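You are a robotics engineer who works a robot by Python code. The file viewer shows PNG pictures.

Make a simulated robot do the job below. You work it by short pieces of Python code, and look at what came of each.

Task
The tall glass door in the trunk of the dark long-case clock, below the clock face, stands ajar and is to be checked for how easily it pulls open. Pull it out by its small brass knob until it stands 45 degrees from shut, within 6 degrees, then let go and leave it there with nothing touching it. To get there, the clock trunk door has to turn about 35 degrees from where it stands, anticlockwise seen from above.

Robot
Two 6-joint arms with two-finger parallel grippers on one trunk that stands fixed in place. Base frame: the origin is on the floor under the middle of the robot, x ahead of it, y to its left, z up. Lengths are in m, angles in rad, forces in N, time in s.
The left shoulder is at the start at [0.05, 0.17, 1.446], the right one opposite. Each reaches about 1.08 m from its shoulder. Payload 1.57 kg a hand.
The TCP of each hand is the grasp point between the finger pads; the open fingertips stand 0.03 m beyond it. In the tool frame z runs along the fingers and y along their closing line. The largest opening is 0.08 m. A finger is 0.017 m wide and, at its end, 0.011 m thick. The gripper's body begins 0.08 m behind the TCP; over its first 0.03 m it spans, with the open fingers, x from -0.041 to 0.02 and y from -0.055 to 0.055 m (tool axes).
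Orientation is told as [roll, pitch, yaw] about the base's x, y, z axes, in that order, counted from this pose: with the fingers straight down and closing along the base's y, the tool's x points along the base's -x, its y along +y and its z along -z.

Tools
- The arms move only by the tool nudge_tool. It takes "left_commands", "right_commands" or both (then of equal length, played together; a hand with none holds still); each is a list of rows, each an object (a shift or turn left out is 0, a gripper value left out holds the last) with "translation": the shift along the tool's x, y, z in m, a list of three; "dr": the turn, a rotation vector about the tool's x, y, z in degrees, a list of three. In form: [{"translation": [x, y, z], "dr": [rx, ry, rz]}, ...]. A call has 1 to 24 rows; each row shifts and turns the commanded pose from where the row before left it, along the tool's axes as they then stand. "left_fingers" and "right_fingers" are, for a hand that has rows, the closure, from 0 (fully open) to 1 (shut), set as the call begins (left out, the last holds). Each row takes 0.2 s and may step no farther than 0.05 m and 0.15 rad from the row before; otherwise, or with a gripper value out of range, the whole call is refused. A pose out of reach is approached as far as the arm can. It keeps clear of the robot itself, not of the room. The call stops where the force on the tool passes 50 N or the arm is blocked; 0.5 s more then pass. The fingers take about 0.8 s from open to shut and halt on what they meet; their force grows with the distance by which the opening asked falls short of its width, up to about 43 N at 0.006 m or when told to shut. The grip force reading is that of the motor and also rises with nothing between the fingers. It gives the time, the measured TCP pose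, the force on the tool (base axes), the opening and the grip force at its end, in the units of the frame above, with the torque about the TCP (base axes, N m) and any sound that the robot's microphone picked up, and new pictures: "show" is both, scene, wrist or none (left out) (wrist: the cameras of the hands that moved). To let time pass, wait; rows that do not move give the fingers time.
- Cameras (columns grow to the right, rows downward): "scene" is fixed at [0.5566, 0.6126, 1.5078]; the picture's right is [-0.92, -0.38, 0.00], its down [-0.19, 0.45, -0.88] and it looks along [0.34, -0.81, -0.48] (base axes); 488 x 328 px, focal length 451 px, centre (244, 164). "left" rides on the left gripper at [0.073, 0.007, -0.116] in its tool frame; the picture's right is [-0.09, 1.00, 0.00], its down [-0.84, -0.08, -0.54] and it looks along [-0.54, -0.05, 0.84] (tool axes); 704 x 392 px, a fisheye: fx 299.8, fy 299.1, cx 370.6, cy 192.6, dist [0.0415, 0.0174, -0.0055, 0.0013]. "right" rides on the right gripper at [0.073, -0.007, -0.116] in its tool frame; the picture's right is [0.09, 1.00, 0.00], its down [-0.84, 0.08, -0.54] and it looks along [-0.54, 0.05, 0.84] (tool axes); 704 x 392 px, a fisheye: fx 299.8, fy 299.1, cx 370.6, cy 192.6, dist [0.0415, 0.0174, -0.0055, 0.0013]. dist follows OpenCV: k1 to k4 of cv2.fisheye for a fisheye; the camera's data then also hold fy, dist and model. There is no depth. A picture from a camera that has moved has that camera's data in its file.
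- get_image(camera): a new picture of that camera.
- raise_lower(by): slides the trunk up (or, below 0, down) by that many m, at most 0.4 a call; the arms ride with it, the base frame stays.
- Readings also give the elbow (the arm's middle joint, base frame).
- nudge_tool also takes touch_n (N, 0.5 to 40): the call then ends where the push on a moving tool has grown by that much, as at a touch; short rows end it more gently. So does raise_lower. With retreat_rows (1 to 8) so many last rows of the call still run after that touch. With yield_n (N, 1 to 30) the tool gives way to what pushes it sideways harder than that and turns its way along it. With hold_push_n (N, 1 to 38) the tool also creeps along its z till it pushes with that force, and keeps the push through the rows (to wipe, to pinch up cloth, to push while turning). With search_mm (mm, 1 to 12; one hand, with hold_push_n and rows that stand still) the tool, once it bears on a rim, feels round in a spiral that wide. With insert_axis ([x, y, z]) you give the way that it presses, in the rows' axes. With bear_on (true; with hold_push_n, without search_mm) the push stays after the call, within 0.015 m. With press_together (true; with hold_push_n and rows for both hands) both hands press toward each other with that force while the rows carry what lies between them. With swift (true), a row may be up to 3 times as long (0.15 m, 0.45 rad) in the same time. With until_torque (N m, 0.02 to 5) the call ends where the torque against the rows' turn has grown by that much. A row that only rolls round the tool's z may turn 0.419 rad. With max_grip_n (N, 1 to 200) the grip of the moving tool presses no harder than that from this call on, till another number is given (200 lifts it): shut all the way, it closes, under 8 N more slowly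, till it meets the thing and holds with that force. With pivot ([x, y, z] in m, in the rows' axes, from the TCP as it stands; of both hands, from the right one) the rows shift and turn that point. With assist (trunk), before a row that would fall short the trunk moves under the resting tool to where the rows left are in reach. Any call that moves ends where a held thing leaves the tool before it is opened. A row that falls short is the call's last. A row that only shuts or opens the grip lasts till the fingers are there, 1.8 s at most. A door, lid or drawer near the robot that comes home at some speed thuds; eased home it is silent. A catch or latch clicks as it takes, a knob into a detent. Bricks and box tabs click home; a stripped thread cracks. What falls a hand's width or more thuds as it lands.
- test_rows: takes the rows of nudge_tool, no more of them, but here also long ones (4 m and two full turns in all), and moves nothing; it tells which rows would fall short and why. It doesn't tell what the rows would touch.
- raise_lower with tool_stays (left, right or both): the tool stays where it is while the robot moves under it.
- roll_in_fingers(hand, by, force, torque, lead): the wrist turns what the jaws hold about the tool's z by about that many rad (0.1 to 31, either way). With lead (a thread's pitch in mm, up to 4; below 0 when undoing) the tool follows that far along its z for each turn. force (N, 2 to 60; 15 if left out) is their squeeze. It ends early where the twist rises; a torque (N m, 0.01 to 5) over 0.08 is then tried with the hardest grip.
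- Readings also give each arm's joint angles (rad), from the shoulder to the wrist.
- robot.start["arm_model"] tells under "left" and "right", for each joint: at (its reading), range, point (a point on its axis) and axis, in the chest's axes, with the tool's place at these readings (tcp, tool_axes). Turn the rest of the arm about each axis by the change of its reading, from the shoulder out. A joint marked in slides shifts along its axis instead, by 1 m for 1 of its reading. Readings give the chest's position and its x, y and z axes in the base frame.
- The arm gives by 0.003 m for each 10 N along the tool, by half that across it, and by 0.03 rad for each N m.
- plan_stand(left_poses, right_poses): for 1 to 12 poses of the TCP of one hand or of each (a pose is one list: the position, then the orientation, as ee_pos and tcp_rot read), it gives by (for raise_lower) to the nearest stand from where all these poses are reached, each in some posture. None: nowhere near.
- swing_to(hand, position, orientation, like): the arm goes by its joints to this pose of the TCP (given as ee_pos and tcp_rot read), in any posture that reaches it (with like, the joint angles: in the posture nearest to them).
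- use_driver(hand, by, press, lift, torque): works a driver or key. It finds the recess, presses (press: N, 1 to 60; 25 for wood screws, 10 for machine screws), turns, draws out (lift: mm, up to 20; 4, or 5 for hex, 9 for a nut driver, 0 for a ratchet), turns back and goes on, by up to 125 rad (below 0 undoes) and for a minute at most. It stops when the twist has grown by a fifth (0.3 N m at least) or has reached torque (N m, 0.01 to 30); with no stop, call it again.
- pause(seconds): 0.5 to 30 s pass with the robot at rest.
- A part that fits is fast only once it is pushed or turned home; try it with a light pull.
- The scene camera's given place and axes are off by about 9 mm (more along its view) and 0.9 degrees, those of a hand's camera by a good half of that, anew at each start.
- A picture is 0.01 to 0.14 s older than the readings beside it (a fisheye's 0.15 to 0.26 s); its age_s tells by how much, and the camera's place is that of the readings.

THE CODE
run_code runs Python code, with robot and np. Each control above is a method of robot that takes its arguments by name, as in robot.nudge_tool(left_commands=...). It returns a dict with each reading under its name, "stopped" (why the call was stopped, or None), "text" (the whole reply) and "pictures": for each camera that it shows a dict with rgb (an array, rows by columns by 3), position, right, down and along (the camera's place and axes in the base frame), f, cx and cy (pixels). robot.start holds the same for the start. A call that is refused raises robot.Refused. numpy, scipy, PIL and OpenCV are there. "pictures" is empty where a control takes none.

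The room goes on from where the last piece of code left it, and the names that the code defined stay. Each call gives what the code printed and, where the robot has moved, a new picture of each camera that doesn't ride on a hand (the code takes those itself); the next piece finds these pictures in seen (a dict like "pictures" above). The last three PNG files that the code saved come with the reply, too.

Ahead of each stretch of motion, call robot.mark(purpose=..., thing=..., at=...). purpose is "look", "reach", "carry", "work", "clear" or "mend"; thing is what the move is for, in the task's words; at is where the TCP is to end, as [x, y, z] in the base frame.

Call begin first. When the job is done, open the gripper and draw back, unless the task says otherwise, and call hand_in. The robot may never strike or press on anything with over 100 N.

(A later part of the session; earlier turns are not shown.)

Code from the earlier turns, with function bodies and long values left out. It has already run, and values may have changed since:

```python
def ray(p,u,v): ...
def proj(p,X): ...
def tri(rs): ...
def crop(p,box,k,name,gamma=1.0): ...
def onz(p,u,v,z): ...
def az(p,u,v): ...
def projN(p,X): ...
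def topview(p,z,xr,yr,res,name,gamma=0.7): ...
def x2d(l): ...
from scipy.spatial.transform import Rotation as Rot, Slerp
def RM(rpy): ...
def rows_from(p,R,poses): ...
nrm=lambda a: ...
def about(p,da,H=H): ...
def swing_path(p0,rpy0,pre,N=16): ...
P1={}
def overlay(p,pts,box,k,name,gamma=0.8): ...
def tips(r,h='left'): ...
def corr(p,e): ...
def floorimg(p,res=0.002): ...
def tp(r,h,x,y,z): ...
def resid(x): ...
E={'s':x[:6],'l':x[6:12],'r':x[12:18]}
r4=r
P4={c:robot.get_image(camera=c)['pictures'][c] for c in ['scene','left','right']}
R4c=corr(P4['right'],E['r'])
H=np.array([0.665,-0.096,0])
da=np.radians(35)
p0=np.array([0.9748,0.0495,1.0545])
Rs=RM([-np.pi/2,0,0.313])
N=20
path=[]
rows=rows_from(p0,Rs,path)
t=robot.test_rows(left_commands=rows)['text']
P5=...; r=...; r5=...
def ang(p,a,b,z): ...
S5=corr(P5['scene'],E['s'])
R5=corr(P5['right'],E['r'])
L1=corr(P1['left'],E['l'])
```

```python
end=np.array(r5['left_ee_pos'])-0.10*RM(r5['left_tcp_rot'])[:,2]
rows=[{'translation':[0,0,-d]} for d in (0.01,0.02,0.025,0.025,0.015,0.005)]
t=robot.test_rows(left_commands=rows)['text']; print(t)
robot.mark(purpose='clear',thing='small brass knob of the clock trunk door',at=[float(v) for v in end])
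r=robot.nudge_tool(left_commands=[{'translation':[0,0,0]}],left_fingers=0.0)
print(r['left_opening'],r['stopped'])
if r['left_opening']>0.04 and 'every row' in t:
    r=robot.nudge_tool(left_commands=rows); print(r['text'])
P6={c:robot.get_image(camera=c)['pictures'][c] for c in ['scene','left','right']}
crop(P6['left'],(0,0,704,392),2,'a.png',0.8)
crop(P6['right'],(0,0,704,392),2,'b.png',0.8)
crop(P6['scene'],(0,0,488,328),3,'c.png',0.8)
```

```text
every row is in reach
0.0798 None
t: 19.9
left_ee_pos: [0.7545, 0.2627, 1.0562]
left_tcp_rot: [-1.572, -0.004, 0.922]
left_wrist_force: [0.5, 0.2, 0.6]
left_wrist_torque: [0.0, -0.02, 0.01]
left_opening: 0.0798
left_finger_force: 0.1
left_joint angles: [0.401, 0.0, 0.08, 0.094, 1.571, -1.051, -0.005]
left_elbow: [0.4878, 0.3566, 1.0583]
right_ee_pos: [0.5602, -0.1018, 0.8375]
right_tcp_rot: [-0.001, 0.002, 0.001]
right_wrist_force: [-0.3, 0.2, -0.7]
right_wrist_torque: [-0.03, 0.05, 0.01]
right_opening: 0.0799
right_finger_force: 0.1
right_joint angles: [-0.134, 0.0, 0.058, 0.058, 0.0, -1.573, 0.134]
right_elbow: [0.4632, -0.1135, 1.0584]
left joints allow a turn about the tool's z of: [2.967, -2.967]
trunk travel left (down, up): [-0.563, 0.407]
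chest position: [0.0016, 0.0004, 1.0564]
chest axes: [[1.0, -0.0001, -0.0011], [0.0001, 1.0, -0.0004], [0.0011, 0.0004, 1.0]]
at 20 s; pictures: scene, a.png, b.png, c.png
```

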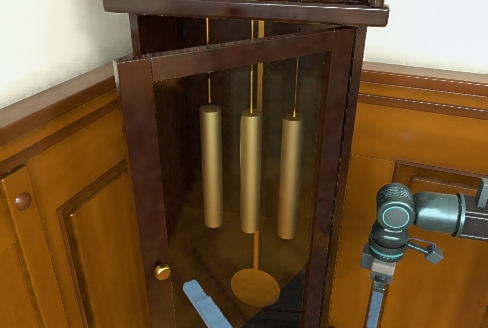

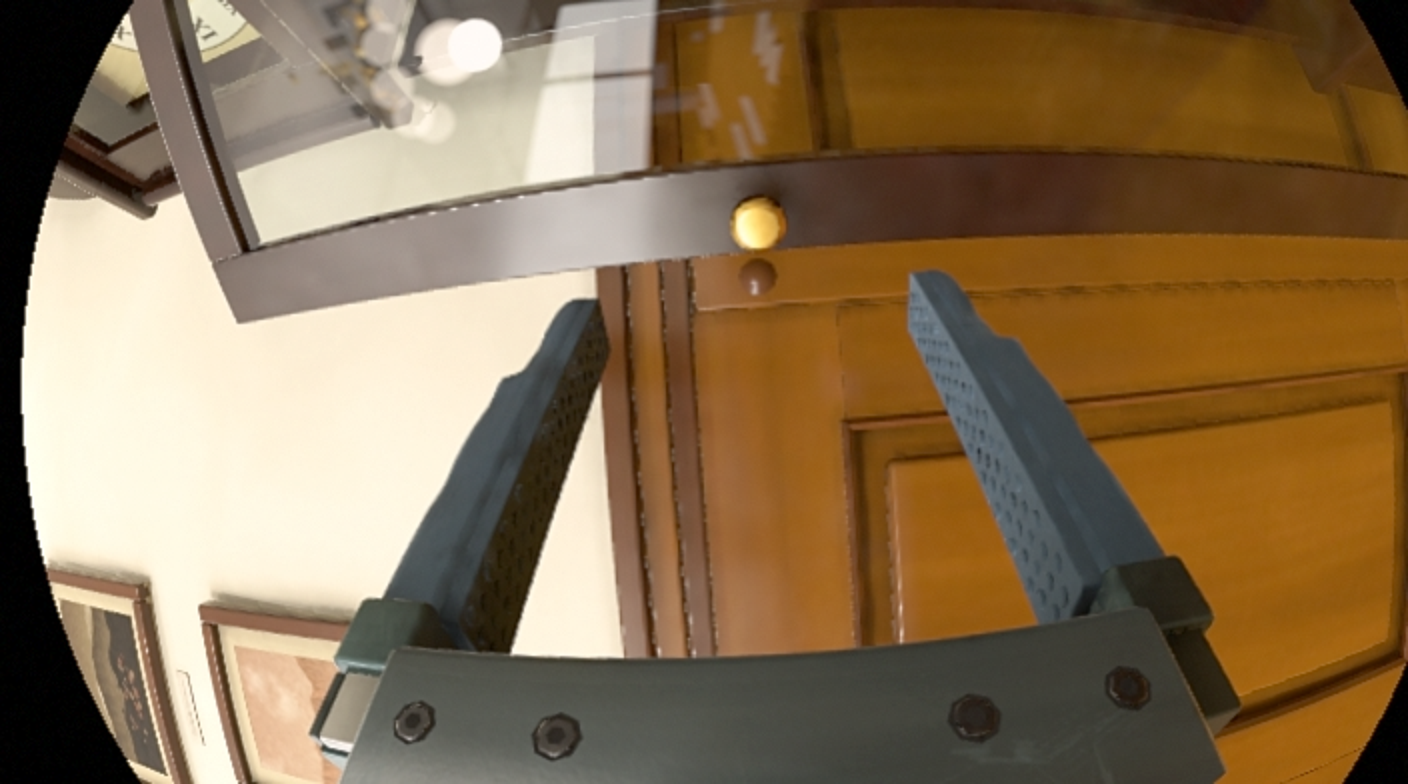

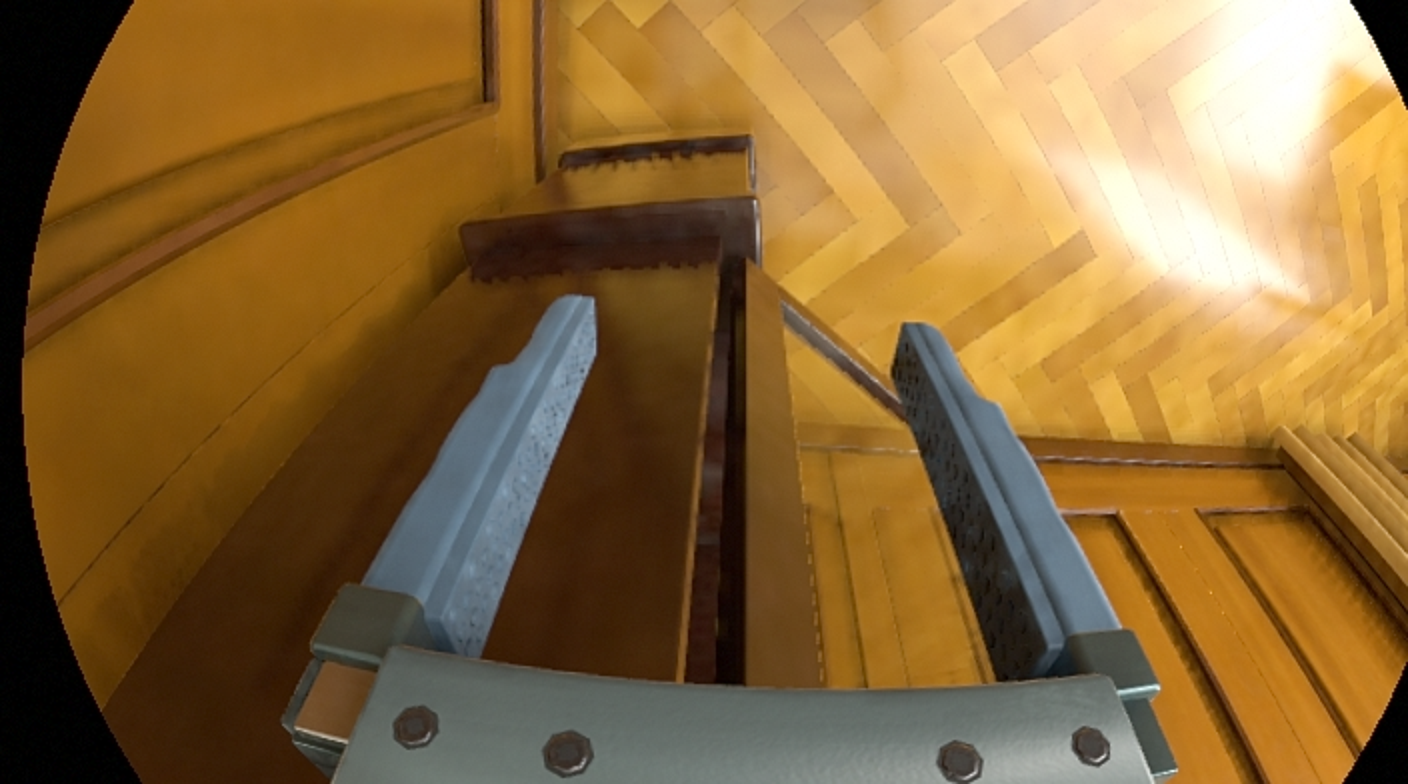

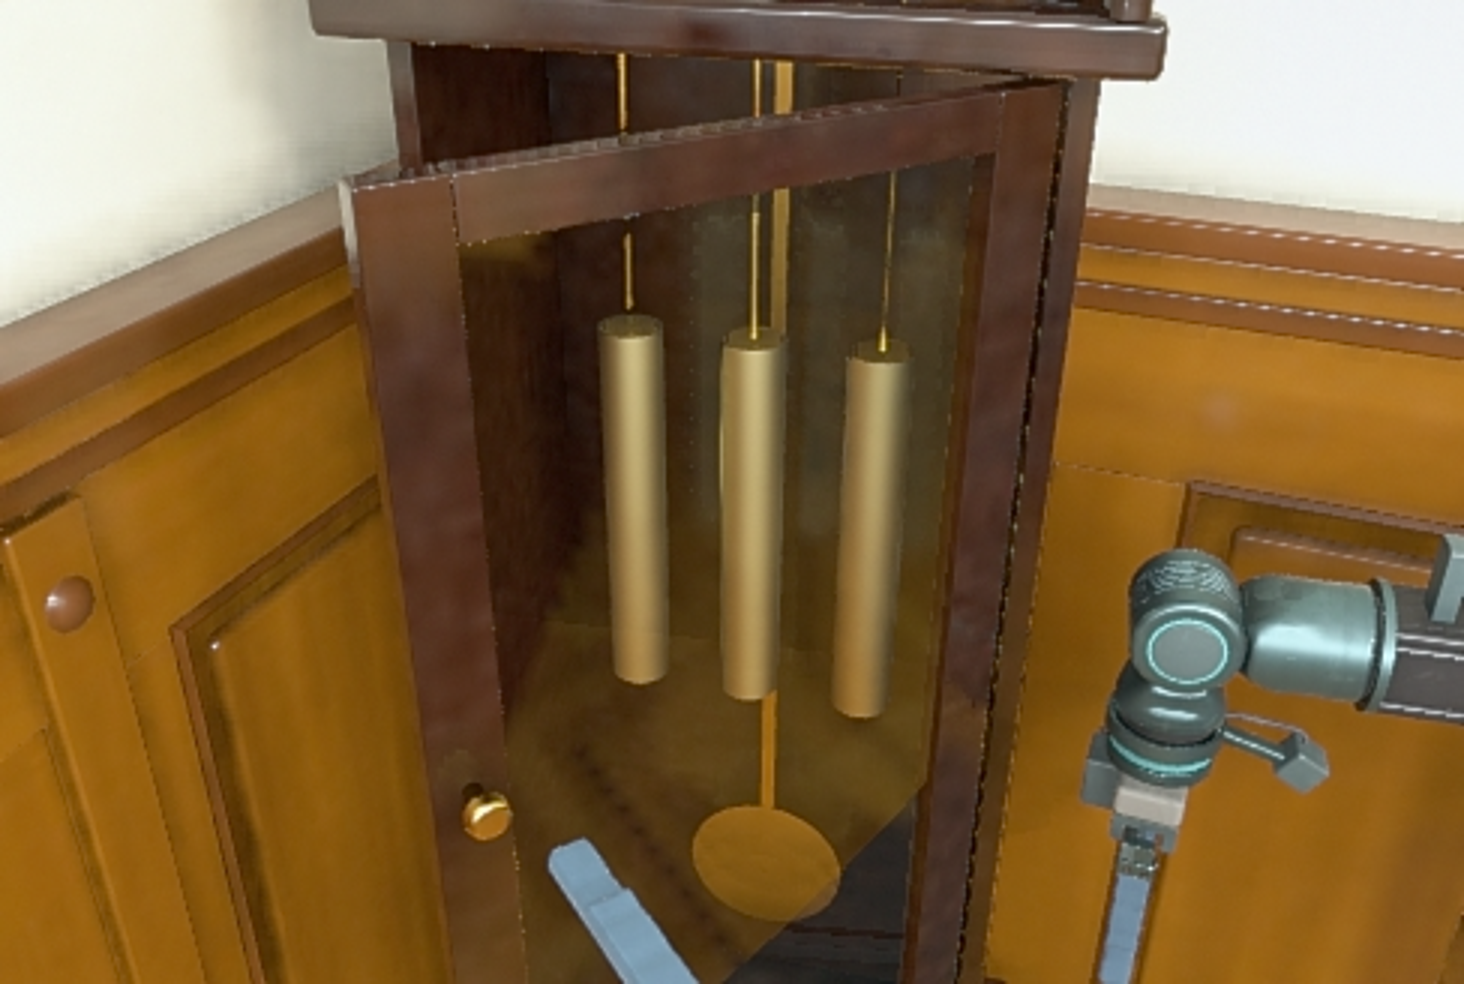

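Request:
hand_in()

```text
Handed in.
```

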